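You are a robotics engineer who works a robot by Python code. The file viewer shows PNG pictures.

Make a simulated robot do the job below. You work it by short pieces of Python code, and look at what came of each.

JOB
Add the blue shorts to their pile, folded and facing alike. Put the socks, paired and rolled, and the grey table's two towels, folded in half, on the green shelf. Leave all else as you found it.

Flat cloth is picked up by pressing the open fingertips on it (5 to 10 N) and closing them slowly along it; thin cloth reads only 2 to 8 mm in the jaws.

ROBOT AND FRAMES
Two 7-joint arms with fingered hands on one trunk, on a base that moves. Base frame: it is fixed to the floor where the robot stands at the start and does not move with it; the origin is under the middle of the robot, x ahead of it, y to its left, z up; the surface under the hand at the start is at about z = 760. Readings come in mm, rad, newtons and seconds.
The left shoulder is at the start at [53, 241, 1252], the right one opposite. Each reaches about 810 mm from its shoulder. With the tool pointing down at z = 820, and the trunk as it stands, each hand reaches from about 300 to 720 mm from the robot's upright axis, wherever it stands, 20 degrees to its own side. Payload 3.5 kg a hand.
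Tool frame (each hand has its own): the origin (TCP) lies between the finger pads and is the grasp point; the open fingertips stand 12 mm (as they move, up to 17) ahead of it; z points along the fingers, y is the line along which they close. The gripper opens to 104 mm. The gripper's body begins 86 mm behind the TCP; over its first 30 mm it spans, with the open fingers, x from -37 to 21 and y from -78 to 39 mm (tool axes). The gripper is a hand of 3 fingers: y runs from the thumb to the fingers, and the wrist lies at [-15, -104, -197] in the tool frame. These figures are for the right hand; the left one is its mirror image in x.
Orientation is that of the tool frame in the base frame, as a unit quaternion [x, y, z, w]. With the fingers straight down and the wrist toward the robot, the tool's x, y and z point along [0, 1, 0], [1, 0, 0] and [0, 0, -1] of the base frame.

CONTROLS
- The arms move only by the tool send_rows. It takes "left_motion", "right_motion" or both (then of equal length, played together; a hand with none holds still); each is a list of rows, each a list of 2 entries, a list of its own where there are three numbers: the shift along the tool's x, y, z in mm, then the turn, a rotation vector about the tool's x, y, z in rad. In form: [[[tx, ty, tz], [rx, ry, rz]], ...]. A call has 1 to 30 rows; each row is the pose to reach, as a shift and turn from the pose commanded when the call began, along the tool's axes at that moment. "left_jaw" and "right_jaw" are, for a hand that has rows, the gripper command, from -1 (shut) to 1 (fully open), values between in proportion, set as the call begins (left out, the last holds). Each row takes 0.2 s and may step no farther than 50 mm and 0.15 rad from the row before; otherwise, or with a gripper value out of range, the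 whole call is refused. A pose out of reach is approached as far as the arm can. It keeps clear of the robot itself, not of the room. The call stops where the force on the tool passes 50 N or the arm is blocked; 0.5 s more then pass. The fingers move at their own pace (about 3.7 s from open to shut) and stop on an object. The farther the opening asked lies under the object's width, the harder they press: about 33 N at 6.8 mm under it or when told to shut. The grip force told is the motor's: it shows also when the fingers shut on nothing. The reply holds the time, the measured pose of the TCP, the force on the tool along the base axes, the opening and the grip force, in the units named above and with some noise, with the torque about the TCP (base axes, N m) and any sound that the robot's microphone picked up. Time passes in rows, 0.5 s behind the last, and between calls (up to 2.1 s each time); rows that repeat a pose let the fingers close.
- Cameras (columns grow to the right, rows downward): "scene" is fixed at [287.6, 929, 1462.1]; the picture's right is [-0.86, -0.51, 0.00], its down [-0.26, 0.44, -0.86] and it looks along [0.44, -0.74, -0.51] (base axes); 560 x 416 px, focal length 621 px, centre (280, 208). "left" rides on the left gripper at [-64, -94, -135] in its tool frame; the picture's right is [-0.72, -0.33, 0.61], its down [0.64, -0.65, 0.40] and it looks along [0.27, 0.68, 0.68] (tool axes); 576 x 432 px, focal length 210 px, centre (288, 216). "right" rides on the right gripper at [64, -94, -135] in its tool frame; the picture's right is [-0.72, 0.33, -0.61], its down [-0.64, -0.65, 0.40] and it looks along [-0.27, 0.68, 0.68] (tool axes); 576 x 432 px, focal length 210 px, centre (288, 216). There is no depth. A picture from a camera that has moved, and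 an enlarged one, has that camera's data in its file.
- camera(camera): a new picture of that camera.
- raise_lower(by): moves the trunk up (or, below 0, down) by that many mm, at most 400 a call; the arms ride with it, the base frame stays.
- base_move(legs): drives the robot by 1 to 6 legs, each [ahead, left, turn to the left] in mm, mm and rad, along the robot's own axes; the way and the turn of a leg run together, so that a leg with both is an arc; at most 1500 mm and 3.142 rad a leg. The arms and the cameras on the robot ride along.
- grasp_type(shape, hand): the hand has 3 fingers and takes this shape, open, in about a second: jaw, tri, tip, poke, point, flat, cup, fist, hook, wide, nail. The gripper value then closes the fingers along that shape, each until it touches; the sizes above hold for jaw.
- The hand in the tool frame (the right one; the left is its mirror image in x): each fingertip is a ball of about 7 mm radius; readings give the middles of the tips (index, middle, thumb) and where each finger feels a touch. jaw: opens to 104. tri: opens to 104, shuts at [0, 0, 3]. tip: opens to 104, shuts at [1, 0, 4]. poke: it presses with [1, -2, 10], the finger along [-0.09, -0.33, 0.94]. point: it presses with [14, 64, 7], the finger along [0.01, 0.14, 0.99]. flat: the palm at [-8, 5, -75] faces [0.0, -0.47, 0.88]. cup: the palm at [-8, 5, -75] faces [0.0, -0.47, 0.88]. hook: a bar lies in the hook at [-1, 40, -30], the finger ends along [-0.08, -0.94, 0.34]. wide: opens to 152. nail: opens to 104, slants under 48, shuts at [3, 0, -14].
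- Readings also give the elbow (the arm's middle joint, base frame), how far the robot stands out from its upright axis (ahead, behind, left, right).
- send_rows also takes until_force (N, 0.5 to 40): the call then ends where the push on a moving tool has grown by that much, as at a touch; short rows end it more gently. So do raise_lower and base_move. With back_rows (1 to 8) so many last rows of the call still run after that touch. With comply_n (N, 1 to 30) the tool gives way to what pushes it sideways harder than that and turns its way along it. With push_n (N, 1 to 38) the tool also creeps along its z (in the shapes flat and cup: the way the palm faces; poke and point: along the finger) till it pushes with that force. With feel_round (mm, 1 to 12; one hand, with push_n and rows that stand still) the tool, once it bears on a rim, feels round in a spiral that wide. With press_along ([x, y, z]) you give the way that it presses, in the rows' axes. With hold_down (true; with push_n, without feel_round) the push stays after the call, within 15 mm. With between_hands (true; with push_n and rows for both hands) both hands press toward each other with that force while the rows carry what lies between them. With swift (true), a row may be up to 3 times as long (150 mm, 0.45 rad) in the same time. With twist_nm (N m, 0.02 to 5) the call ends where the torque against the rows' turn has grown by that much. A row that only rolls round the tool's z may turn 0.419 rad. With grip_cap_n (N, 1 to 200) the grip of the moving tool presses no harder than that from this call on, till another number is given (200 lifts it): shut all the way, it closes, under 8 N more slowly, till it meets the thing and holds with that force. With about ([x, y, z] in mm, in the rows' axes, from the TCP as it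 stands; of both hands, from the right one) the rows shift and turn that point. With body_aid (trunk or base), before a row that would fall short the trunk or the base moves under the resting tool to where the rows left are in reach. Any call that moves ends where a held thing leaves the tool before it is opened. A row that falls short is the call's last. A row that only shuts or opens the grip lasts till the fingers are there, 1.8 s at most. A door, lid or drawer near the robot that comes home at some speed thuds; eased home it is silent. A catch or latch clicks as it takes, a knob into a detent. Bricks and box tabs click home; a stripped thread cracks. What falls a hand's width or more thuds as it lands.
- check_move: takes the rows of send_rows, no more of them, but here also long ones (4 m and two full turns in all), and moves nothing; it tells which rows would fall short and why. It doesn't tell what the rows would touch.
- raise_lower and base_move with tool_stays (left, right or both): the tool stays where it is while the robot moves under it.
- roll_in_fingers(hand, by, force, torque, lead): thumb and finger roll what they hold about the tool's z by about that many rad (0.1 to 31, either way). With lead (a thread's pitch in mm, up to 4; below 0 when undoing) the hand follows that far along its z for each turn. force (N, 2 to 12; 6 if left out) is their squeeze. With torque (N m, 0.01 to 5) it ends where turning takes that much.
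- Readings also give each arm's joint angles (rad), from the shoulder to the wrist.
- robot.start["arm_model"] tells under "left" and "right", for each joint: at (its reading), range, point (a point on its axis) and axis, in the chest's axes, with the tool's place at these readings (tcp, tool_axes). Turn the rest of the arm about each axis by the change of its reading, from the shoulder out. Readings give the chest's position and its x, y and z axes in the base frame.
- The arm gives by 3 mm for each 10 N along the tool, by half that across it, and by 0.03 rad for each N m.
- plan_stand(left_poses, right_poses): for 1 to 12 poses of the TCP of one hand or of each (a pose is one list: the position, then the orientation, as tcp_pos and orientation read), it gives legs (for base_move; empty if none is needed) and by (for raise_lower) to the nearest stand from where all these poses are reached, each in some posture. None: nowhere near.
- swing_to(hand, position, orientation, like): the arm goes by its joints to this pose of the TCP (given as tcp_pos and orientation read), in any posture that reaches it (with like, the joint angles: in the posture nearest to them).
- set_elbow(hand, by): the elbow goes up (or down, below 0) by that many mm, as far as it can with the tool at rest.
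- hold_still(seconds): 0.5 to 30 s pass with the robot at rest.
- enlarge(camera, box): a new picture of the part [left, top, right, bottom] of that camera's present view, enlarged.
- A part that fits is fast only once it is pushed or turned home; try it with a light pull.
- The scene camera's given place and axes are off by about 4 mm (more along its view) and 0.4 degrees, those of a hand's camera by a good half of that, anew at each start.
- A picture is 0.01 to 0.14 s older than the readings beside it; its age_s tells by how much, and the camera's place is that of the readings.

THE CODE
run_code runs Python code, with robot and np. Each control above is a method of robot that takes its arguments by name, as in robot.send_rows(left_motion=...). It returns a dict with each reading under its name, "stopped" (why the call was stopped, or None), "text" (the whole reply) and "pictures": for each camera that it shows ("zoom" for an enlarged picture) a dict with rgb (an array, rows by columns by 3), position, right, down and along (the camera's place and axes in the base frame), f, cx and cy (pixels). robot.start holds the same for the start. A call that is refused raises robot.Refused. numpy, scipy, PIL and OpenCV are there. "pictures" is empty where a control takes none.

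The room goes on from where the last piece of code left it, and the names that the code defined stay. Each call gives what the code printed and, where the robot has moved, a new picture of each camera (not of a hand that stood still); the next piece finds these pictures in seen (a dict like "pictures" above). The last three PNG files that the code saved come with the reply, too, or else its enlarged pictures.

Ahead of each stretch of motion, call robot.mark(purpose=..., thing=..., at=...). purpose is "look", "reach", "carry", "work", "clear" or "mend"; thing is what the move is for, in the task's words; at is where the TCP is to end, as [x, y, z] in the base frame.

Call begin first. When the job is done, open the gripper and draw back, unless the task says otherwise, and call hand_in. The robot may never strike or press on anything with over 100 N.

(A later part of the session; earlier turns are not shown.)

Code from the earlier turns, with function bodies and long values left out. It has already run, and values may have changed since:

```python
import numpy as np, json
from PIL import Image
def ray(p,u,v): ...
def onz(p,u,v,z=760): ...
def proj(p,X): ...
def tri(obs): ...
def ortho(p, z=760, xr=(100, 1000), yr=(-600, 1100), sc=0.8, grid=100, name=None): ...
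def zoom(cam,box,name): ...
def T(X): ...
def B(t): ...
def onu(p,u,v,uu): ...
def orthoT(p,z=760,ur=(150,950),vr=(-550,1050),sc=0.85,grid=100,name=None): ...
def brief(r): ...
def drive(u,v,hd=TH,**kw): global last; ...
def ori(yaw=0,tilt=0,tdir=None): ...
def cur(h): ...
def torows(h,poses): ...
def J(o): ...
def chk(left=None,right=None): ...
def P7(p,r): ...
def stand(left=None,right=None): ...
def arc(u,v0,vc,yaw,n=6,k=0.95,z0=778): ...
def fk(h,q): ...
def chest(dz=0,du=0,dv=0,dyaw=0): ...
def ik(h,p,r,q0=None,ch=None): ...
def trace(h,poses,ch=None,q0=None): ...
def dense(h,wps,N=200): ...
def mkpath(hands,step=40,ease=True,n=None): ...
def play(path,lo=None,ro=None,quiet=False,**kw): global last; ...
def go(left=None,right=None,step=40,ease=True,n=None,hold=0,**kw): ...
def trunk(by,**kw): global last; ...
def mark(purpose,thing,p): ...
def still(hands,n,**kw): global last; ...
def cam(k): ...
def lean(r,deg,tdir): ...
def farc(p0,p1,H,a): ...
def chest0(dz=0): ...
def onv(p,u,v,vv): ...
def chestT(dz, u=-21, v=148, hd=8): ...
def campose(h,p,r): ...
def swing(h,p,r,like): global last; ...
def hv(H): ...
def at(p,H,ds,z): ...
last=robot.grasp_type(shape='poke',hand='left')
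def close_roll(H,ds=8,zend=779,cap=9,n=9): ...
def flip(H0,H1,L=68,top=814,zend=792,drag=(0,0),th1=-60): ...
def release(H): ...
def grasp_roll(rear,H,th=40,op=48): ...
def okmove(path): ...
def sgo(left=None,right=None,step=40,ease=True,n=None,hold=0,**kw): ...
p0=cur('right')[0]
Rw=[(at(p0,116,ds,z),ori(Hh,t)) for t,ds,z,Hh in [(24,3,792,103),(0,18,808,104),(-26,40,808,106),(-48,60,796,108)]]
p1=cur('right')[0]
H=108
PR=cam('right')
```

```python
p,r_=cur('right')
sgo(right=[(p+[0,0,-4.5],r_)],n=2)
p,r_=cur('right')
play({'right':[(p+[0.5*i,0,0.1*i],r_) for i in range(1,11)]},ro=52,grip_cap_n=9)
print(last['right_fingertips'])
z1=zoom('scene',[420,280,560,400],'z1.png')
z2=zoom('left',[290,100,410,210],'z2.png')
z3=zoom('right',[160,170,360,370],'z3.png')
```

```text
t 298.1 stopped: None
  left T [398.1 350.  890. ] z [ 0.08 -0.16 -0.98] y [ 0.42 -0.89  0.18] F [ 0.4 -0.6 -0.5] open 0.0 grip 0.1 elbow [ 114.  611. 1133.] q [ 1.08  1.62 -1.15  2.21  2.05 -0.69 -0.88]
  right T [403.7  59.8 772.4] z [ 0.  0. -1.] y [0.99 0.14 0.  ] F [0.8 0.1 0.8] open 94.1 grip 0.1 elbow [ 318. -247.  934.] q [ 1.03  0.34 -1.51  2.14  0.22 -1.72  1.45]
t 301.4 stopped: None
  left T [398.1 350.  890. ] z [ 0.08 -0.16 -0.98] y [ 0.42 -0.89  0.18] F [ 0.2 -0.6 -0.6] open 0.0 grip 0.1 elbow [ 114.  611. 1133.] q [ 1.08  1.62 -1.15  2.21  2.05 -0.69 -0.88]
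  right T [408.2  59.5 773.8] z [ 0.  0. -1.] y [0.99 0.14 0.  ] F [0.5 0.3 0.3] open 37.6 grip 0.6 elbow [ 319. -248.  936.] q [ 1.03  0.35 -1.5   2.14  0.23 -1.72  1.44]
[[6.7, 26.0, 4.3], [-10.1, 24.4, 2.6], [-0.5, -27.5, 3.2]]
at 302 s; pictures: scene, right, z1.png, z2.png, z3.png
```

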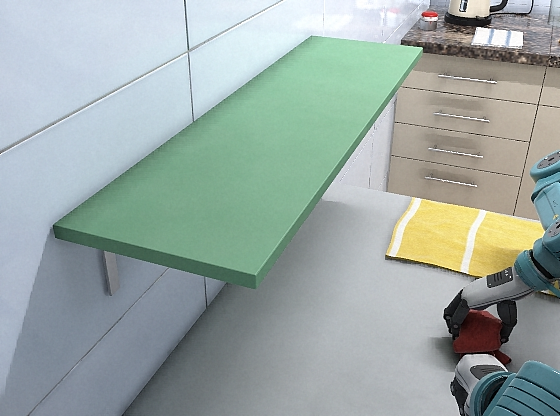

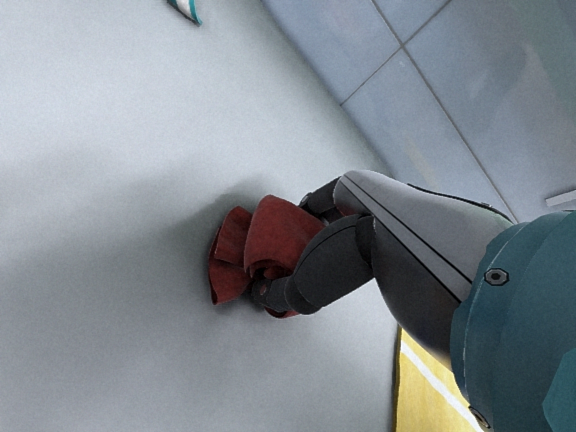

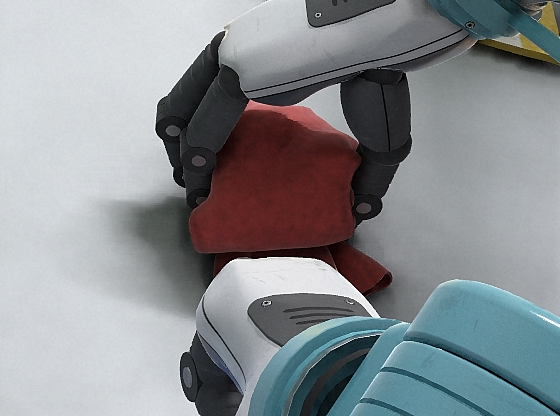

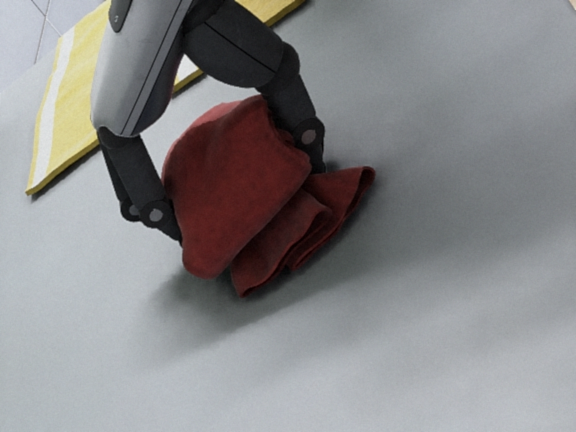

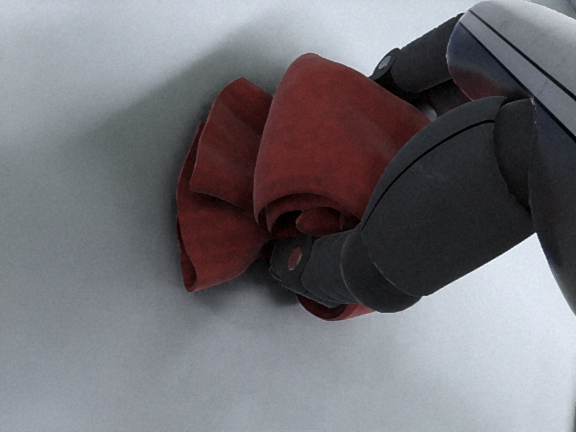

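```python
mark('carry','socks',(715,-305,1124))
p,r_=cur('right')
sgo(right=[(p+[2,-2,25],r_),((425,30,860),ori(8))],step=22)
z1=zoom('scene',[420,220,560,340],'z1.png')
z2=zoom('left',[270,40,410,170],'z2.png')
z3=zoom('right',[160,170,360,370],'z3.png')
```

```text
t 303.1 stopped: None
  left T [398.1 349.9 890. ] z [ 0.08 -0.16 -0.98] y [ 0.42 -0.89  0.18] F [ 0.2 -0.8 -0.5] open 0.0 grip 0.1 elbow [ 114.  611. 1133.] q [ 1.08  1.62 -1.15  2.21  2.05 -0.68 -0.88]
  right T [424.8  30.5 859.6] z [-0. -0. -1.] y [ 0.99  0.14 -0.  ] F [ 0.5  0.7 -0.3] open 37.3 grip 0.6 elbow [ 339. -265.  972.] q [ 1.16  0.4  -1.3   2.29  0.46 -1.86  1.36]
at 304 s; pictures: scene, right, z1.png, z2.png, z3.png
```

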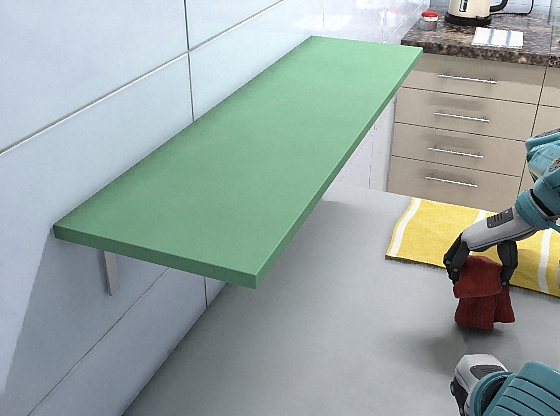

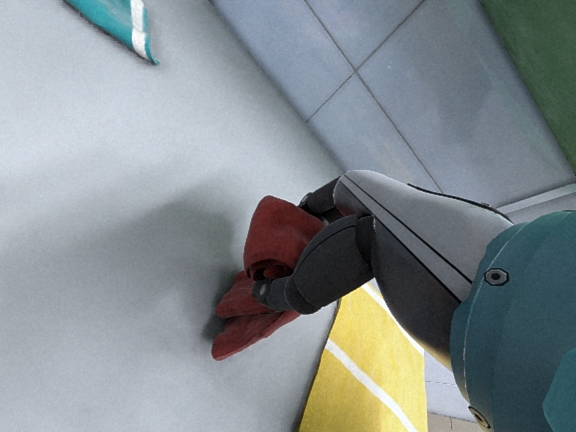

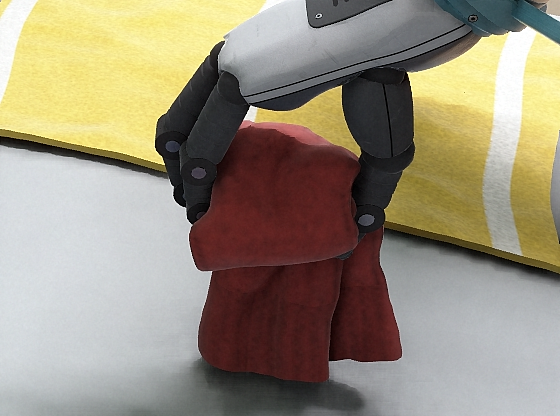

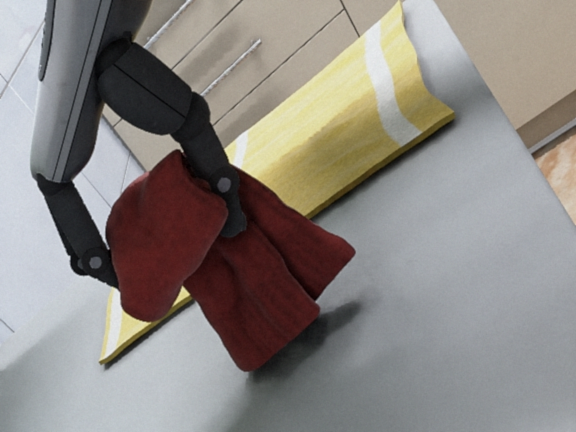

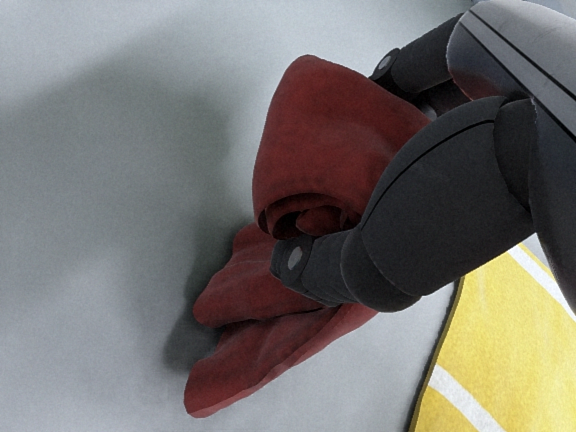

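```python
for n,o in dict(a=[(z1,401,357),(z2,355,252),(z3,190,415)],b=[(z1,328,380),(z2,318,312),(z3,195,320)],c=[(z1,202,360),(z2,247,371)]).items():
    X,e=tri(o);print(n,(T(X)-cur('right')[0]).round(),e)
sgo(right=[((490,-15,1010),ori(3))],step=30)
trunk(205)
drive(35,-190)
PR=cam('right');PS=cam('scene')
```

```text
a [-67. -31. -79.] [3.5, 3.3, 2.8]
b [-37. -12. -90.] [2.5, 3.8, 3.5]
c [ 22.  -4. -92.] [0.8, 0.8]
t 307.4 stopped: None
  left T [398.2 349.9 889.9] z [ 0.08 -0.16 -0.98] y [ 0.42 -0.89  0.18] F [ 0.3 -0.9  0. ] open 0.0 grip 0.1 elbow [ 114.  611. 1133.] q [ 1.08  1.62 -1.15  2.21  2.05 -0.69 -0.88]
  right T [ 490.4  -15.3 1010.3] z [-0.  0. -1.] y [ 1.    0.05 -0.  ] F [1.1 0.6 0. ] open 37.3 grip 1.0 elbow [ 372. -305. 1132.] q [ 1.74  0.54 -1.26  2.14  1.06 -1.78  1.41]
t 310.6 stopped: None
  left T [ 398.5  349.9 1094.5] z [ 0.08 -0.16 -0.98] y [ 0.42 -0.89  0.18] F [ 0.7 -0.2  0.2] open 0.0 grip 0.1 elbow [ 103.  604. 1297.] q [ 0.68  1.42 -0.78  2.02  1.95 -0.84 -0.81]
  right T [ 490.8  -15.1 1214.2] z [ 0.  0. -1.] y [1.   0.05 0.  ] F [-0.2 -0.1  0. ] open 37.3 grip 0.9 elbow [ 325. -272. 1273.] q [ 1.33  0.41 -0.98  1.96  0.81 -1.88  1.1 ]
  chest [  27.   68. 1340.] [ 0.989  0.138 -0.046] [-433.0, 321.0]
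t 320.4 stopped: None
  left T [ 424.1   91.5 1094.8] z [ 0.08 -0.16 -0.98] y [ 0.42 -0.89  0.18] F [ 0.3 -1.   0.1] open 0.0 grip 0.1 elbow [ 127.  344. 1297.] q [ 0.68  1.41 -0.78  2.02  1.95 -0.84 -0.81]
  right T [ 517.9 -273.3 1214.8] z [-0. -0. -1.] y [ 1.    0.06 -0.  ] F [0.5 0.6 0.1] open 37.3 grip 0.3 elbow [ 354. -530. 1274.] q [ 1.33  0.41 -0.98  1.95  0.82 -1.88  1.1 ]
  base [  39. -194.    0.] 8.2
at 321 s; pictures: scene, right, left
```

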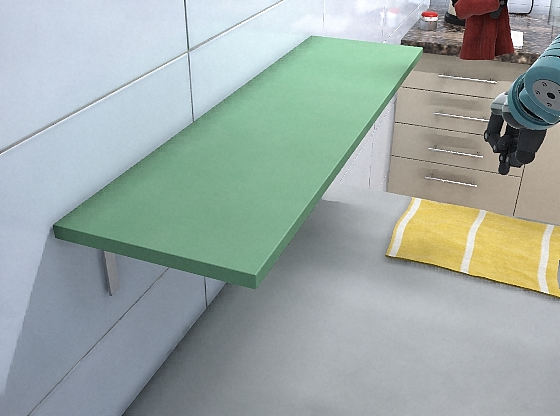

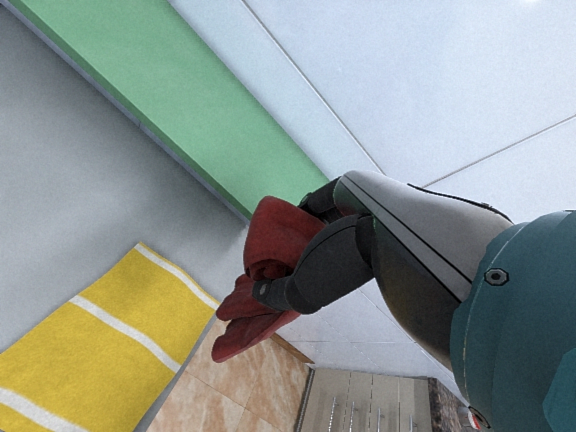

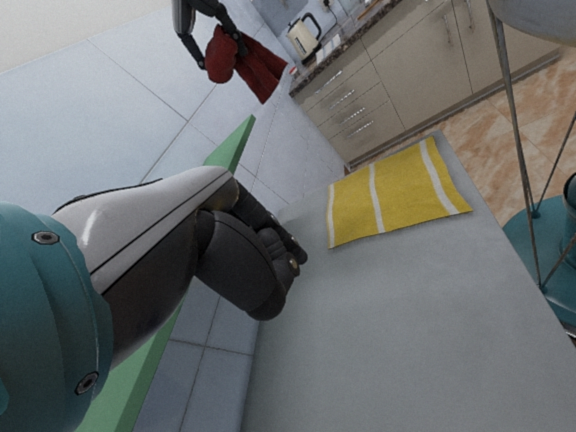

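```python
PL=cam('left')
z1=zoom('left',[215,95,295,155],'z1.png')
z2=zoom('scene',[390,25,450,70],'z2.png')
orthoT(PR,z=1108,name='o_right.png',ur=(560,900),vr=(-420,60),sc=2,grid=20)
```

```text
at 322 s; pictures: z1.png, z2.png, o_right.png
```

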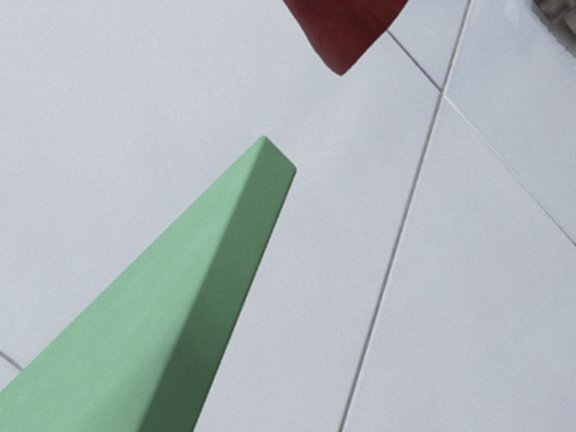

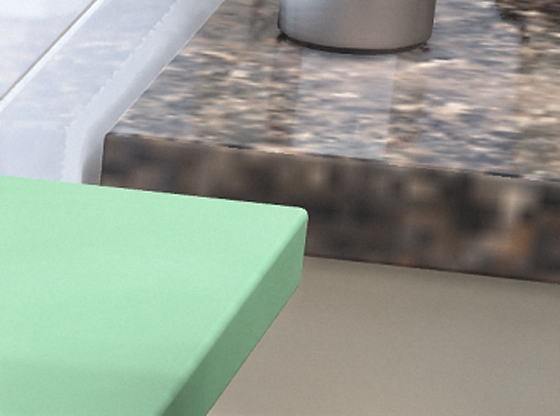

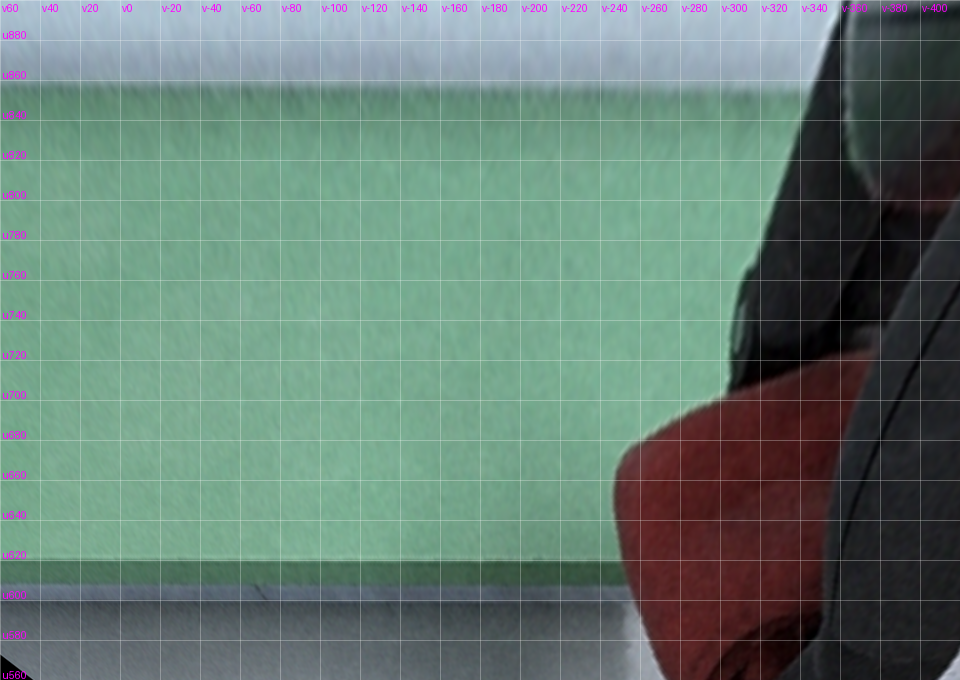

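```python
X,e=tri([(z1,264,135),(z2,307,209)]);print('corner',T(X).round(),e)
W=[((620,-225,1228),ori(2,4)),((716,-205,1216),ori(2,8)),((716,-222,1192),ori(2,8)),((716,-262,1160),ori(2,8)),((716,-296,1136),ori(2,8))]
fin=[((716,-284,1127),lean(ori(2,10),28,-88))]
trace('right',W+fin);chk(right=W+fin)
sgo(right=W,step=22)
z1=zoom('scene',[290,0,430,105],'z1.png')
z3=zoom('right',[160,170,360,370],'z3.png')
```

```text
corner [ 624. -376. 1108.] [0.6, 0.6]
  right [ 620 -225 1228] err 0.0 q [ 1.45  0.2  -1.06  1.44  0.69 -1.64  0.95] elb [ 374. -465. 1303.] wr [ 503. -244. 1418.]
  right [ 716 -205 1216] err 0.0 q [ 1.54 -0.03 -1.09  0.83  0.64 -1.27  0.75] elb [ 375. -396. 1328.] wr [ 586. -225. 1397.]
  right [ 716 -222 1192] err 0.0 q [ 1.48  0.03 -1.1   0.91  0.63 -1.26  0.77] elb [ 376. -416. 1310.] wr [ 586. -242. 1373.]
  right [ 716 -262 1160] err 0.0 q [ 1.39  0.16 -1.1   1.04  0.62 -1.23  0.77] elb [ 372. -454. 1285.] wr [ 586. -282. 1341.]
  right [ 716 -296 1136] err 0.0 q [ 1.34  0.25 -1.1   1.1   0.62 -1.19  0.75] elb [ 365. -482. 1269.] wr [ 586. -316. 1317.]
  right [ 716 -284 1127] err 0.0 q [ 1.42  0.03 -1.34  0.9   0.39 -1.33  0.69] elb [ 372. -411. 1285.] wr [ 577. -220. 1290.]
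every row is in reach
right fingertips at the last pose, as now bent (base frame): [[773.0, -172.0, 1125.0], [775.0, -187.0, 1133.0], [723.0, -191.0, 1120.0]]
t 325.7 stopped: None
  left T [ 424.    90.9 1095. ] z [ 0.08 -0.16 -0.98] y [ 0.42 -0.89  0.18] F [ 0.4 -0.8 -0.1] open 0.0 grip 0.1 elbow [ 127.  343. 1297.] q [ 0.68  1.42 -0.78  2.02  1.95 -0.84 -0.81]
  right T [ 716.  -296.5 1136. ] z [ 0.14  0.   -0.99] y [0.99 0.04 0.14] F [ 0.7  0.8 -0.2] open 37.3 grip 0.7 elbow [ 366. -484. 1273.] q [ 1.35  0.26 -1.13  1.1   0.65 -1.18  0.76]
at 326 s; pictures: scene, right, z1.png, z3.png
```

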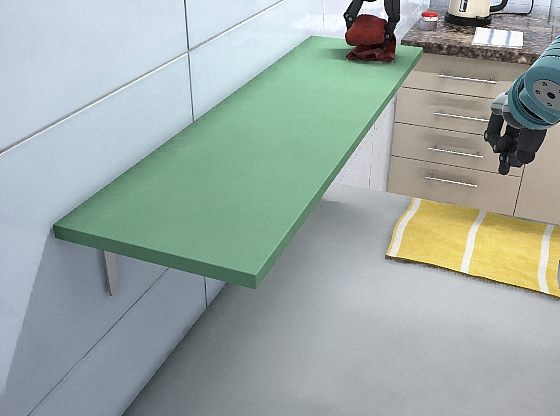

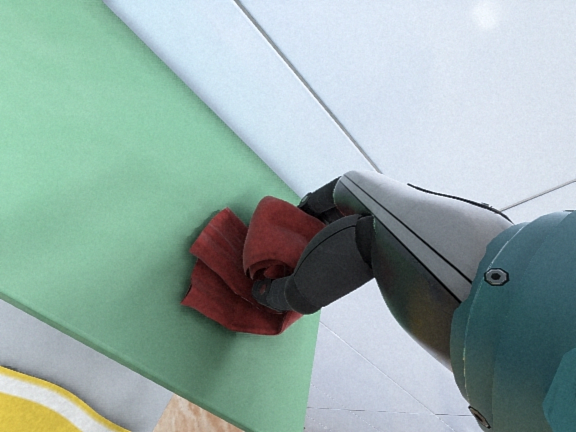

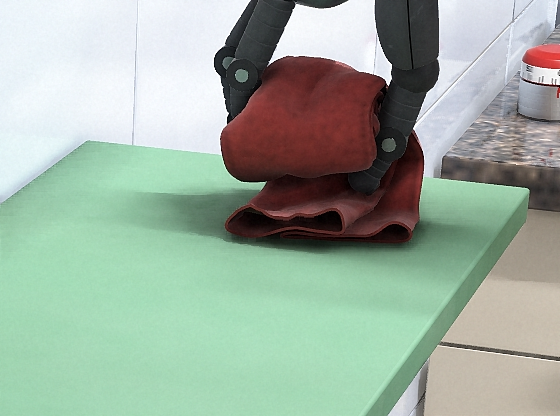

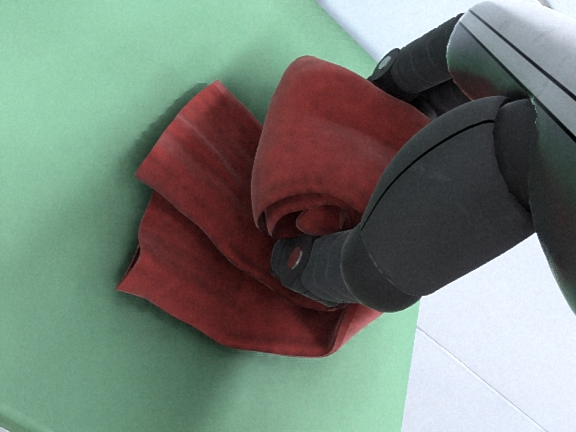

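```python
for n,q in dict(lowNear=(119,290),topNear=(137,176),topFar=(218,82),rearNear=(330,356)).items(): print(n,T(onz(z3,*q,1114)).round())
for n,o in dict(rollFrontFar=[(z1,225,150),(z3,300,58)],rollFrontNear=[(z1,375,160),(z3,258,225)]).items():
    X,e=tri(o);print(n,T(X).round(),e)
```

```text
lowNear [ 655. -258. 1114.]
topNear [ 686. -240. 1114.]
topFar [ 742. -239. 1114.]
rearNear [ 675. -333. 1114.]
rollFrontFar [ 750. -256. 1145.] [1.3, 1.3]
rollFrontNear [ 681. -276. 1141.] [0.1, 0.1]
at 326 s; pictures: none, as the robot has not moved
```

```python
rf=lean(ori(6,8),36,-84)
sgo(right=[((711,-285,1133),lean(ori(4,8),18,-84)),((706,-276,1128),rf)],step=14)
z1=zoom('scene',[290,0,430,105],'z1.png')
mark('clear','socks',(640,-230,1230))
p,r_=cur('right')
play({'right':[(p+[0,0,0.6*i],r_) for i in range(1,9)]},ro=88,grip_cap_n=200)
z2=zoom('scene',[290,0,430,105],'z2.png')
z3=zoom('right',[160,170,360,370],'z3.png')
```

```text
t 329.1 stopped: None
  left T [ 424.    90.8 1095. ] z [ 0.08 -0.16 -0.98] y [ 0.42 -0.89  0.18] F [ 0.4 -0.8 -0.2] open 0.0 grip 0.0 elbow [ 127.  343. 1297.] q [ 0.68  1.42 -0.78  2.02  1.95 -0.84 -0.81]
  right T [ 706.2 -276.1 1128.2] z [ 0.2  -0.56 -0.8 ] y [0.98 0.18 0.11] F [ 0.1 -0.1  0.8] open 37.3 grip 1.0 elbow [ 371. -397. 1288.] q [ 1.43 -0.02 -1.41  0.89  0.38 -1.38  0.62]
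t 331.3 stopped: None
  left T [ 424.    90.8 1095. ] z [ 0.08 -0.16 -0.98] y [ 0.42 -0.89  0.18] F [ 0.4 -0.8 -0.5] open 0.0 grip 0.0 elbow [ 127.  343. 1297.] q [ 0.68  1.42 -0.78  2.02  1.95 -0.84 -0.81]
  right T [ 706.  -275.8 1132.6] z [ 0.2  -0.56 -0.8 ] y [0.98 0.18 0.11] F [0.2 0.2 0.2] open 88.8 grip 0.1 elbow [ 371. -398. 1290.] q [ 1.44 -0.02 -1.4   0.9   0.38 -1.38  0.62]
at 331 s; pictures: scene, right, z1.png, z2.png, z3.png
```

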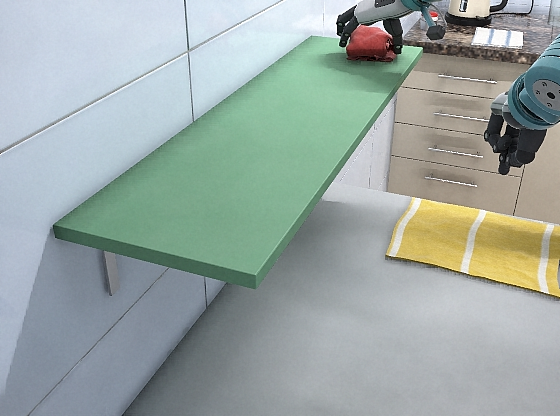

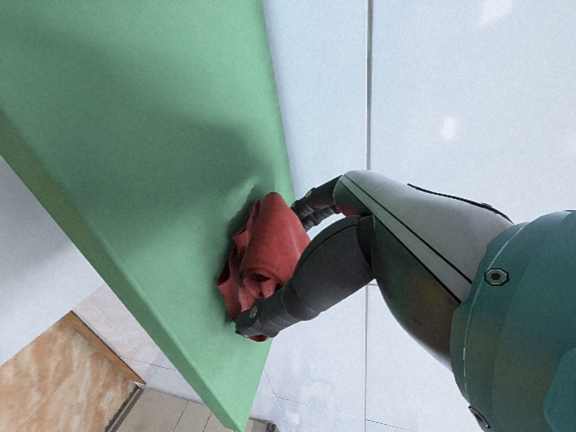

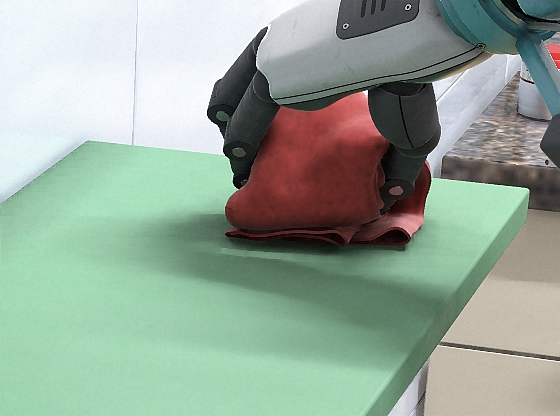

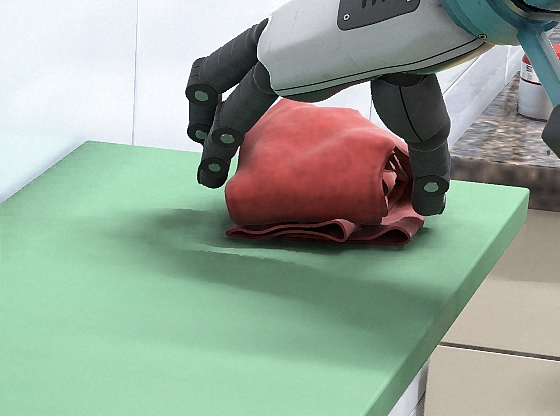

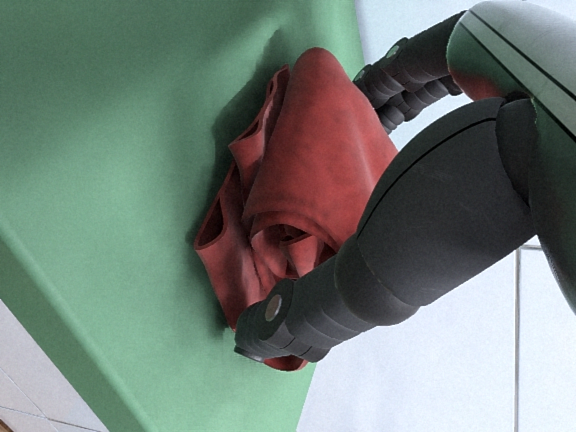

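```python
p,r_=cur('right')
sgo(right=[(p+[-8,26,40],r_),((670,-255,1205),lean(ori(4,10),15,-84)),((540,-320,1190),ori(2,8))],step=35,ro=50)
mark('reach','yellow towel',(455,-358,777))
last=robot.grasp_type(shape='jaw',hand='left')
Lw=[((470,-30,1000),ori(-30,5)),((455,-140,900),ori(0))];Rw=[((490,-350,1040),ori(0,4)),((455,-358,900),ori(0))]
sgo(left=Lw,right=Rw,step=38,lo=50)
PL=cam('left');PR=cam('right');PS=cam('scene')
orthoT(PL,z=765,name='o_left.png',ur=(260,660),vr=(-440,-60),sc=2.2,grid=20)
orthoT(PR,z=765,name='o_right.png',ur=(260,660),vr=(-440,-60),sc=2.2,grid=20)
z2=zoom('scene',[320,10,420,85],'z2.png')
```

```text
t 333.8 stopped: None
  left T [ 423.9   90.9 1095. ] z [ 0.08 -0.16 -0.98] y [ 0.42 -0.89  0.18] F [ 0.3 -1.4 -0.3] open 0.0 grip 0.1 elbow [ 127.  344. 1297.] q [ 0.68  1.42 -0.78  2.02  1.95 -0.84 -0.81]
  right T [ 539.5 -320.9 1190. ] z [ 0.14  0.01 -0.99] y [0.99 0.03 0.14] F [ 1.6 -0.1  0. ] open 49.8 grip 0.1 elbow [ 325. -587. 1267.] q [ 1.28  0.62 -1.06  2.06  0.7  -1.68  1.12]
t 337.4 stopped: None
  left T [ 454.6 -140.6  899.4] z [ 0.  0. -1.] y [1. 0. 0.] F [ 0.2 -0.3 -0.5] open 49.5 grip 0.0 elbow [ 209.  116. 1077.] q [ 0.48  0.31 -1.06  1.79 -0.04 -1.42  1.09]
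  right T [ 454.  -358.7  899.9] z [-0.  0. -1.] y [ 1.  0. -0.] F [0.7 0.1 0.4] open 49.8 grip 0.1 elbow [ 231. -620. 1159.] q [ 0.73  0.76 -1.37  1.96  0.19 -1.22  1.36]
at 337 s; pictures: scene, right, left, o_left.png, o_right.png, z2.png
```

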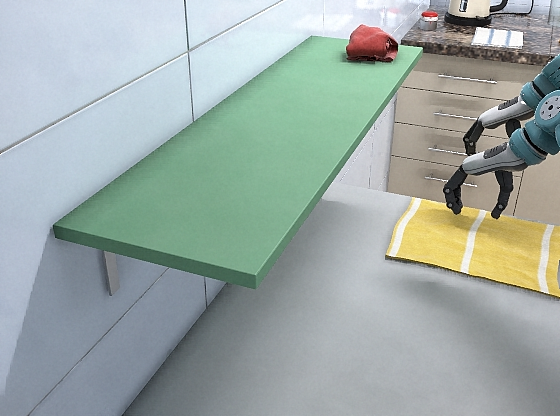

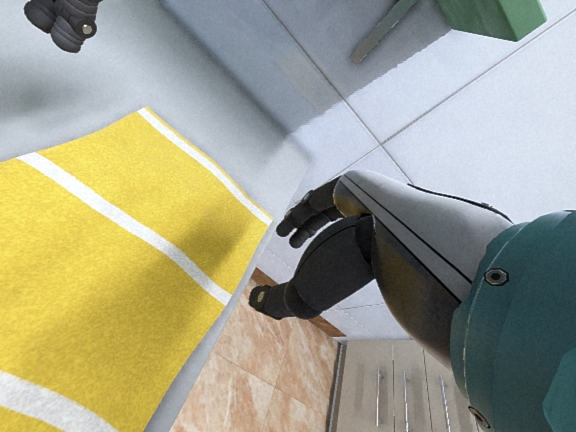

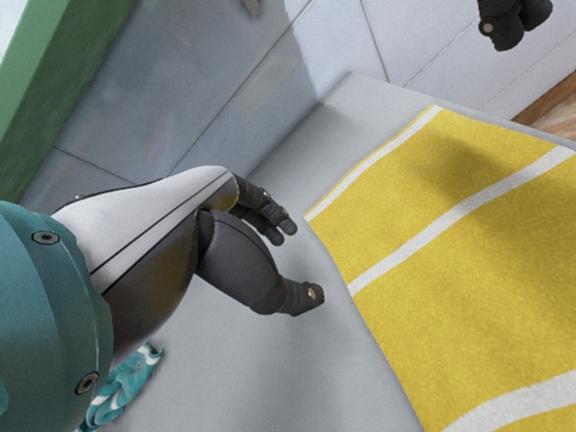

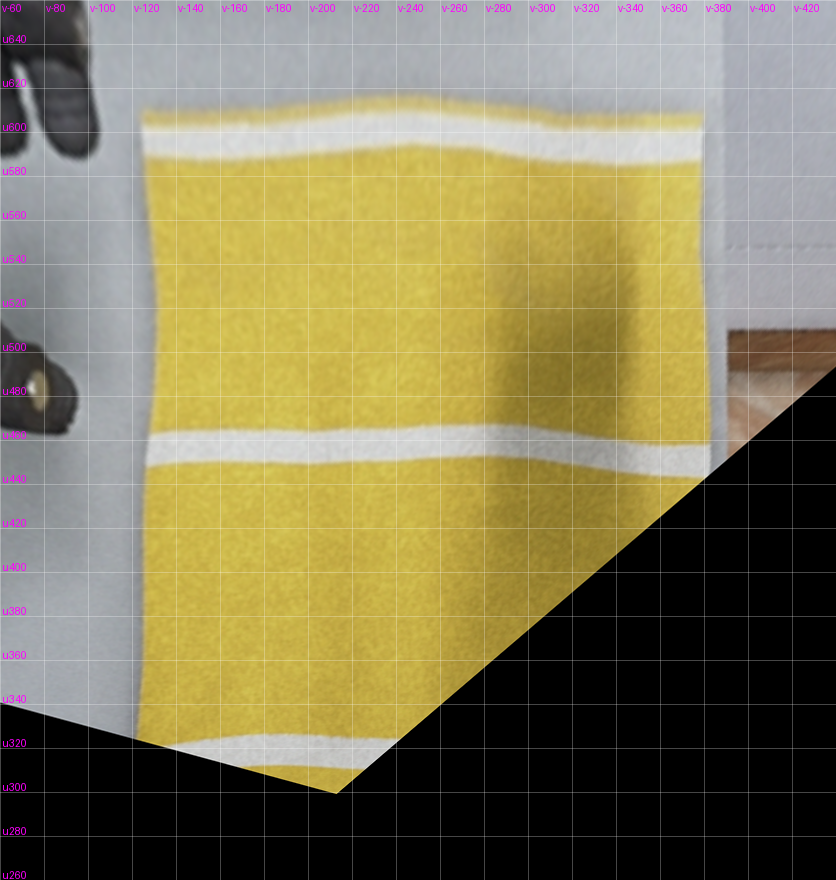

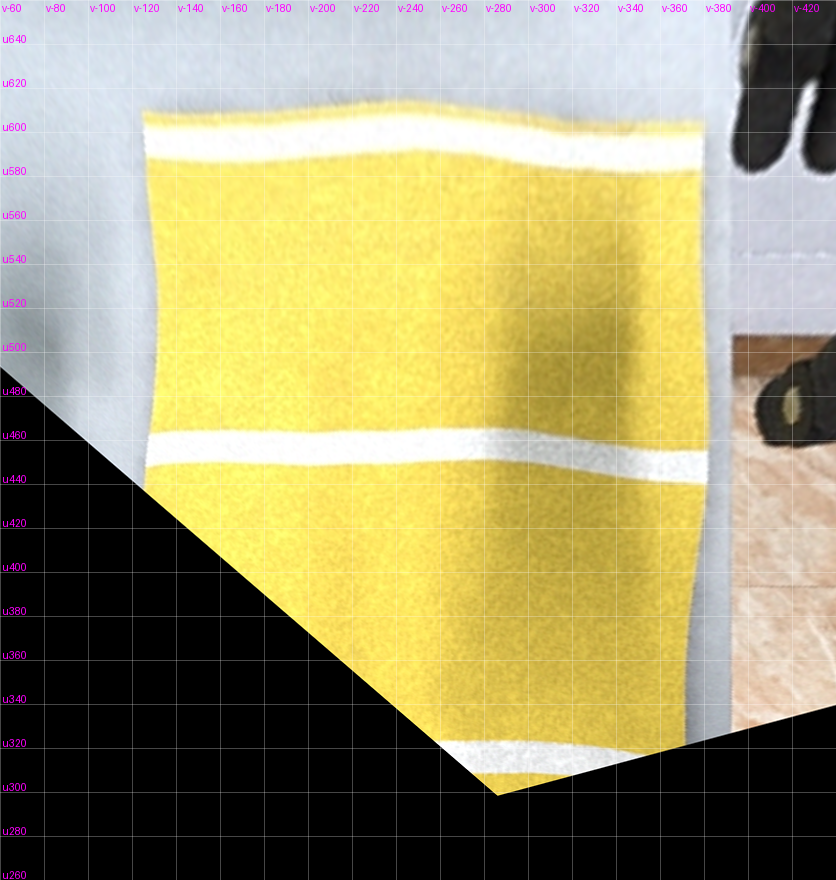

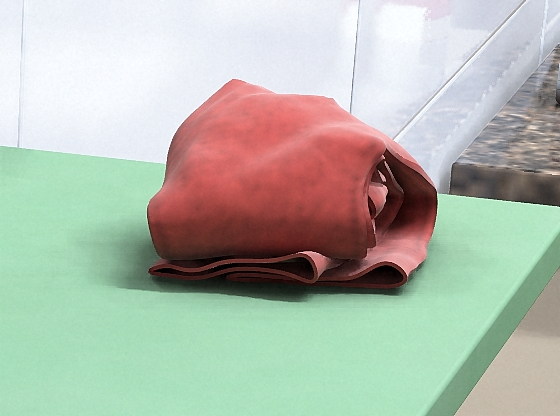

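```python
import inspect
pl,pr,ps=cam('left'),cam('right'),cam('scene')
a=orthoT(pl,764,(230,700),(-450,-50),1.3,50); b=orthoT(pr,764,(230,700),(-450,-50),1.3,50); c=orthoT(ps,764,(230,700),(-450,-50),1.3,50)
im=Image.new('RGB',(a.width*3,a.height)); im.paste(a,(0,0)); im.paste(b,(a.width,0)); im.paste(c,(2*a.width,0)); im.save('o.png')
im=Image.new('RGB',(576*2,432)); im.paste(Image.fromarray(pl['rgb']),(0,0)); im.paste(Image.fromarray(pr['rgb']),(576,0)); im.save('h.png')
Image.fromarray(ps['rgb']).resize((1120,832),Image.LANCZOS).save('s.png')
```

```text
at 337 s; pictures: o.png, h.png, s.png
```

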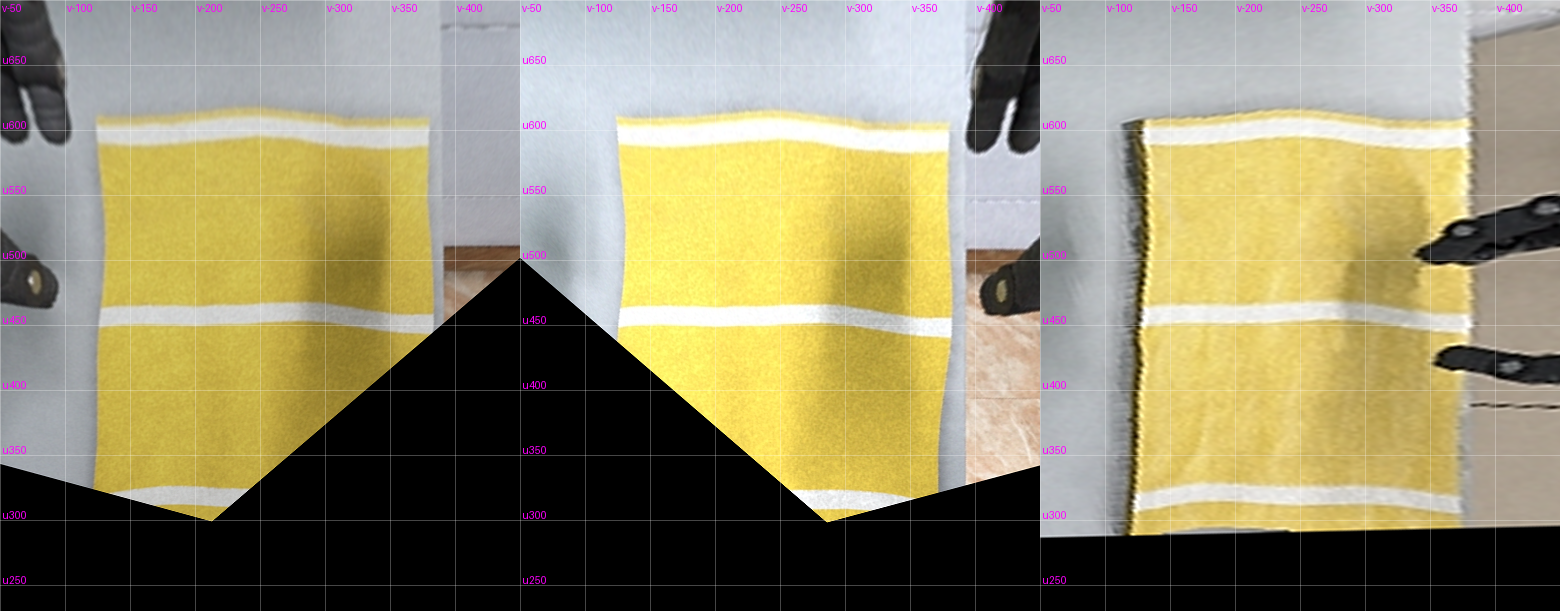

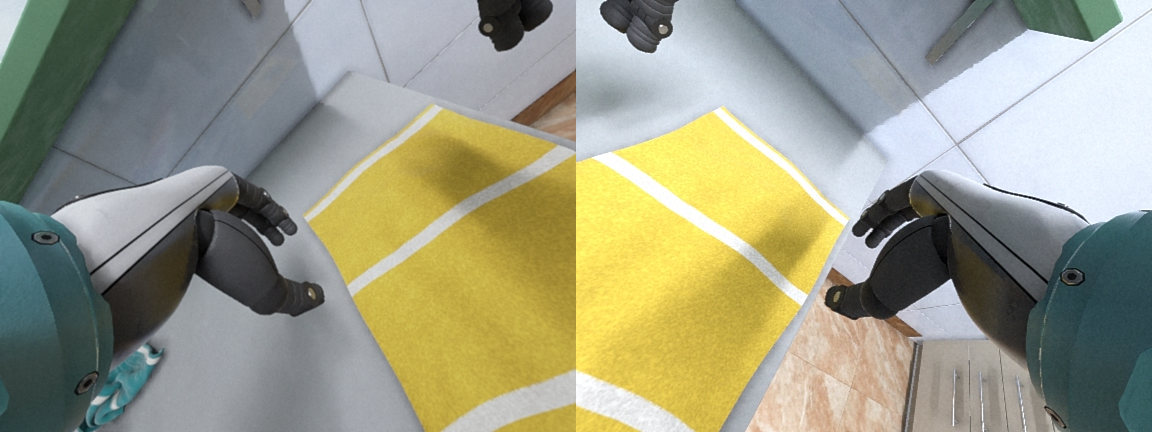

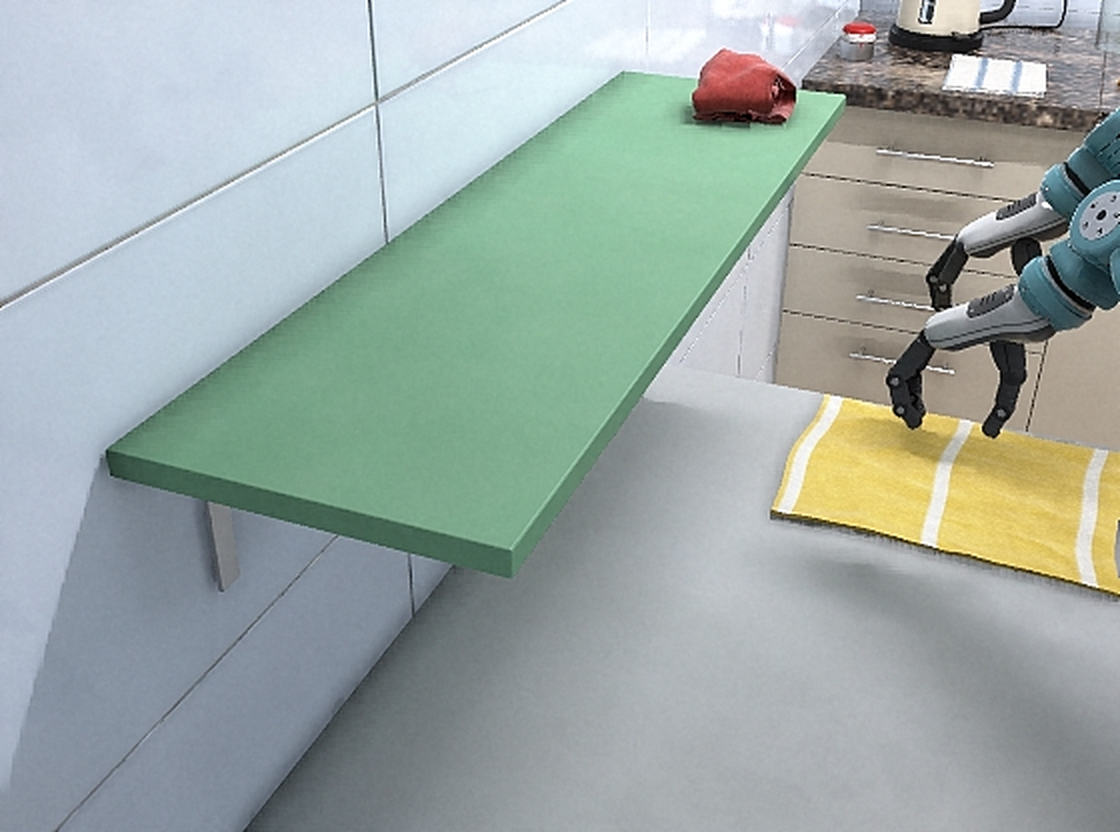

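```python
R_=ori(0)
chk(left=[(np.array([448,-147,772.]),R_)],right=[(np.array([448,-358,772.]),R_)])
for dz in (86,180,250):
  for ub in (39,):
    ch=chestT(dz,ub,-88)
    print('dz',dz)
    for h,v in (('left',-88+105),('right',-88-105)):
        trace(h,[(np.array([540,v,1280.]),ori(0,30)),(np.array([700,v,1285.]),ori(0,35)),(np.array([815,v,1265.]),ori(0,40)),(np.array([740,v,1190.]),ori(0,45)),(np.array([660,v,1125.]),ori(0,50))],ch,np.array(last[h+'_joint angles']))
```

```text
every row is in reach
left fingertips at the last pose, as now bent (base frame): [[497.0, -84.0, 768.0], [494.0, -67.0, 768.0], [432.0, -87.0, 769.0]]
right fingertips at the last pose, as now bent (base frame): [[525.0, -282.0, 768.0], [527.0, -299.0, 768.0], [461.0, -297.0, 769.0]]
dz 86
  left [ 540.   17. 1280.] err 0.0 q [ 1.07  0.34 -0.75  2.24  0.15 -1.9   0.85] elb [ 337.  234. 1206.] wr [ 351.   32. 1399.]
  left [ 700.   17. 1285.] err 0.0 q [ 1.18  0.27 -0.77  1.61  0.11 -1.34  0.77] elb [ 354.  214. 1233.] wr [ 501.   32. 1387.]
  left [ 815.   17. 1265.] err 0.0 q [ 1.33  0.09 -0.8   0.93  0.03 -0.81  0.79] elb [ 372.  161. 1271.] wr [ 608.   32. 1349.]
  left [ 740.   17. 1190.] err 0.0 q [ 0.96  0.25 -0.8   1.45 -0.26 -0.93  0.97] elb [ 324.  206. 1172.] wr [ 527.   32. 1256.]
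  left [ 660.   17. 1125.] err 0.0 q [ 0.65  0.34 -0.83  1.74 -0.59 -0.95  1.15] elb [ 257.  233. 1109.] wr [ 442.   32. 1172.]
  right [ 540. -193. 1280.] err 0.0 q [ 1.37  0.55 -1.08  2.24  0.4  -1.8   1.22] elb [ 343. -464. 1287.] wr [ 351. -208. 1399.]
  right [ 700. -193. 1285.] err 0.0 q [ 1.42  0.43 -1.13  1.61  0.3  -1.28  1.07] elb [ 359. -431. 1294.] wr [ 501. -208. 1387.]
  right [ 815. -193. 1265.] err 0.0 q [ 1.47  0.19 -1.17  0.93  0.2  -0.79  1.04] elb [ 377. -359. 1304.] wr [ 608. -208. 1349.]
  right [ 740. -193. 1190.] err 0.0 q [ 1.18  0.39 -1.18  1.45 -0.16 -0.99  1.29] elb [ 344. -418. 1226.] wr [ 527. -208. 1256.]
  right [ 660. -193. 1125.] err 0.0 q [ 0.94  0.5  -1.24  1.74 -0.5  -1.12  1.48] elb [ 299. -449. 1171.] wr [ 442. -208. 1172.]
dz 180
  left [ 540.   17. 1280.] err 0.0 q [ 0.81  0.43 -0.86  2.21 -0.03 -1.65  0.93] elb [ 281.  257. 1248.] wr [ 351.   32. 1399.]
  left [ 700.   17. 1285.] err 0.0 q [ 1.    0.3  -0.85  1.55 -0.02 -1.15  0.89] elb [ 321.  221. 1286.] wr [ 501.   32. 1387.]
  left [ 815.   17. 1265.] err 0.0 q [ 1.2   0.05 -0.87  0.73 -0.16 -0.6   0.99] elb [ 353.  146. 1337.] wr [ 608.   32. 1349.]
  left [ 740.   17. 1190.] err 0.0 q [ 0.83  0.2  -0.84  1.22 -0.51 -0.72  1.21] elb [ 297.  192. 1242.] wr [ 527.   32. 1256.]
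  left [ 660.   17. 1125.] err 0.0 q [ 0.55  0.28 -0.88  1.44 -0.89 -0.77  1.47] elb [ 231.  215. 1187.] wr [ 442.   32. 1172.]
  right [ 540. -193. 1280.] err 0.0 q [ 1.12  0.59 -1.2   2.21  0.14 -1.63  1.27] elb [ 308. -474. 1324.] wr [ 351. -208. 1399.]
  right [ 700. -193. 1285.] err 0.0 q [ 1.23  0.43 -1.21  1.55  0.12 -1.14  1.19] elb [ 336. -430. 1343.] wr [ 501. -208. 1387.]
  right [ 815. -193. 1265.] err 0.0 q [ 1.32  0.12 -1.23  0.73 -0.01 -0.61  1.24] elb [ 360. -337. 1361.] wr [ 608. -208. 1349.]
  right [ 740. -193. 1190.] err 0.0 q [ 1.03  0.31 -1.22  1.22 -0.41 -0.83  1.51] elb [ 321. -395. 1284.] wr [ 527. -208. 1256.]
  right [ 660. -193. 1125.] err 0.0 q [ 0.8   0.41 -1.29  1.44 -0.75 -0.99  1.73] elb [ 273. -423. 1234.] wr [ 442. -208. 1172.]
dz 250
  left [ 540.   17. 1280.] err 0.0 q [ 0.66  0.47 -0.93  2.13 -0.16 -1.46  1.02] elb [ 243.  268. 1293.] wr [ 351.   32. 1399.]
  left [ 700.   17. 1285.] err 0.0 q [ 0.9   0.3  -0.91  1.45 -0.13 -1.    1.01] elb [ 300.  220. 1334.] wr [ 501.   32. 1387.]
  left [ 815.   17. 1265.] err 0.4 q [ 1.23 -0.11 -1.02  0.24 -0.51 -0.31  1.51] elb [ 344.   95. 1420.] wr [ 608.   32. 1349.]
  left [ 740.   17. 1190.] err 0.0 q [ 0.85  0.17 -1.03  0.94 -0.75 -0.63  1.63] elb [ 295.  178. 1316.] wr [ 527.   32. 1256.]
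  left [ 660.   17. 1125.] err 0.0 q [ 0.62  0.26 -1.12  1.13 -1.08 -0.8   1.91] elb [ 244.  204. 1269.] wr [ 442.   32. 1172.]
  right [ 540. -193. 1280.] err 0.0 q [ 0.97  0.6  -1.28  2.13 -0.04 -1.5   1.34] elb [ 281. -476. 1360.] wr [ 351. -208. 1399.]
  right [ 700. -193. 1285.] err 0.0 q [ 1.11  0.4  -1.26  1.45 -0.02 -1.02  1.3 ] elb [ 321. -422. 1384.] wr [ 501. -208. 1387.]
  right [ 815. -193. 1265.] err 0.5 q [ 1.27 -0.1  -1.34  0.23 -0.3  -0.32  1.63] elb [ 345. -270. 1422.] wr [ 608. -208. 1349.]
  right [ 740. -193. 1190.] err 0.0 q [ 0.99  0.22 -1.36  0.94 -0.6  -0.73  1.82] elb [ 313. -366. 1343.] wr [ 527. -208. 1256.]
  right [ 660. -193. 1125.] err 0.0 q [ 0.79  0.3  -1.44  1.13 -0.89 -0.95  2.03] elb [ 271. -391. 1297.] wr [ 442. -208. 1172.]
at 337 s; pictures: scene
```

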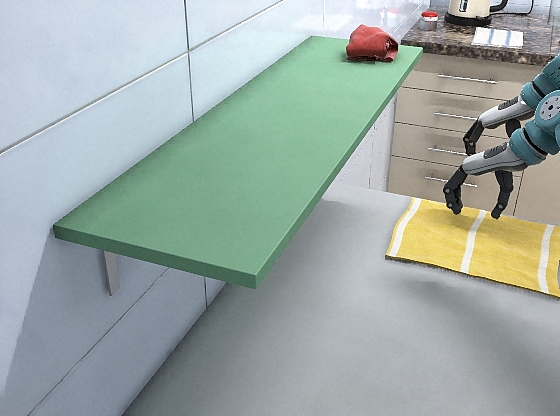

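```python
mark('reach','yellow towel',[448,-147,775])
sgo(left=[(np.array([448,-147,783.]),R_)],right=[(np.array([448,-358,783.]),R_)],step=35)
still(['left','right'],6,push_n=7)
still(['left','right'],10,push_n=7,left_jaw=-1,right_jaw=-1)
```

```text
t 338.9 stopped: None
  left T [ 448.4 -146.5  783.2] z [ 0.  0. -1.] y [ 1. -0.  0.] F [ 1.  -0.5 -0.3] open 49.5 grip 0.1 elbow [ 192.   89. 1064.] q [ 0.42  0.22 -1.15  1.38 -0.18 -1.07  1.24]
  right T [ 447.5 -357.6  783. ] z [-0.  0. -1.] y [ 1.  0. -0.] F [ 0.1  0.3 -0.2] open 49.8 grip 0.1 elbow [ 214. -581. 1115.] q [ 0.58  0.61 -1.42  1.56 -0.02 -0.95  1.46]
t 340.3 stopped: None
  left T [ 448.5 -146.9  773.7] z [ 0. -0. -1.] y [ 1. -0.  0.] F [-0.1  0.1  8.1] open 49.8 grip 0.1 elbow [ 192.   84. 1063.] q [ 0.41  0.21 -1.15  1.33 -0.2  -1.03  1.25]
  right T [ 448.6 -357.8  774. ] z [ 0.  0. -1.] y [1. 0. 0.] F [-0.3 -0.3  6.3] open 49.8 grip 0.1 elbow [ 214. -576. 1111.] q [ 0.57  0.59 -1.42  1.52 -0.04 -0.92  1.47]
t 344.7 stopped: None
  left T [ 448.1 -147.9  773.6] z [ 0. -0. -1.] y [ 1. -0.  0.] F [ 0.5 -1.5  6.9] open 0.0 grip 32.4 elbow [ 192.   84. 1063.] q [ 0.41  0.2  -1.15  1.33 -0.2  -1.03  1.25]
  right T [ 448.5 -356.8  774.4] z [ 0.    0.01 -1.  ] y [1. 0. 0.] F [-0.4  1.8  6.7] open 0.0 grip 32.9 elbow [ 213. -576. 1111.] q [ 0.57  0.59 -1.41  1.52 -0.04 -0.92  1.47]
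at 345 s; pictures: scene, right, left
```

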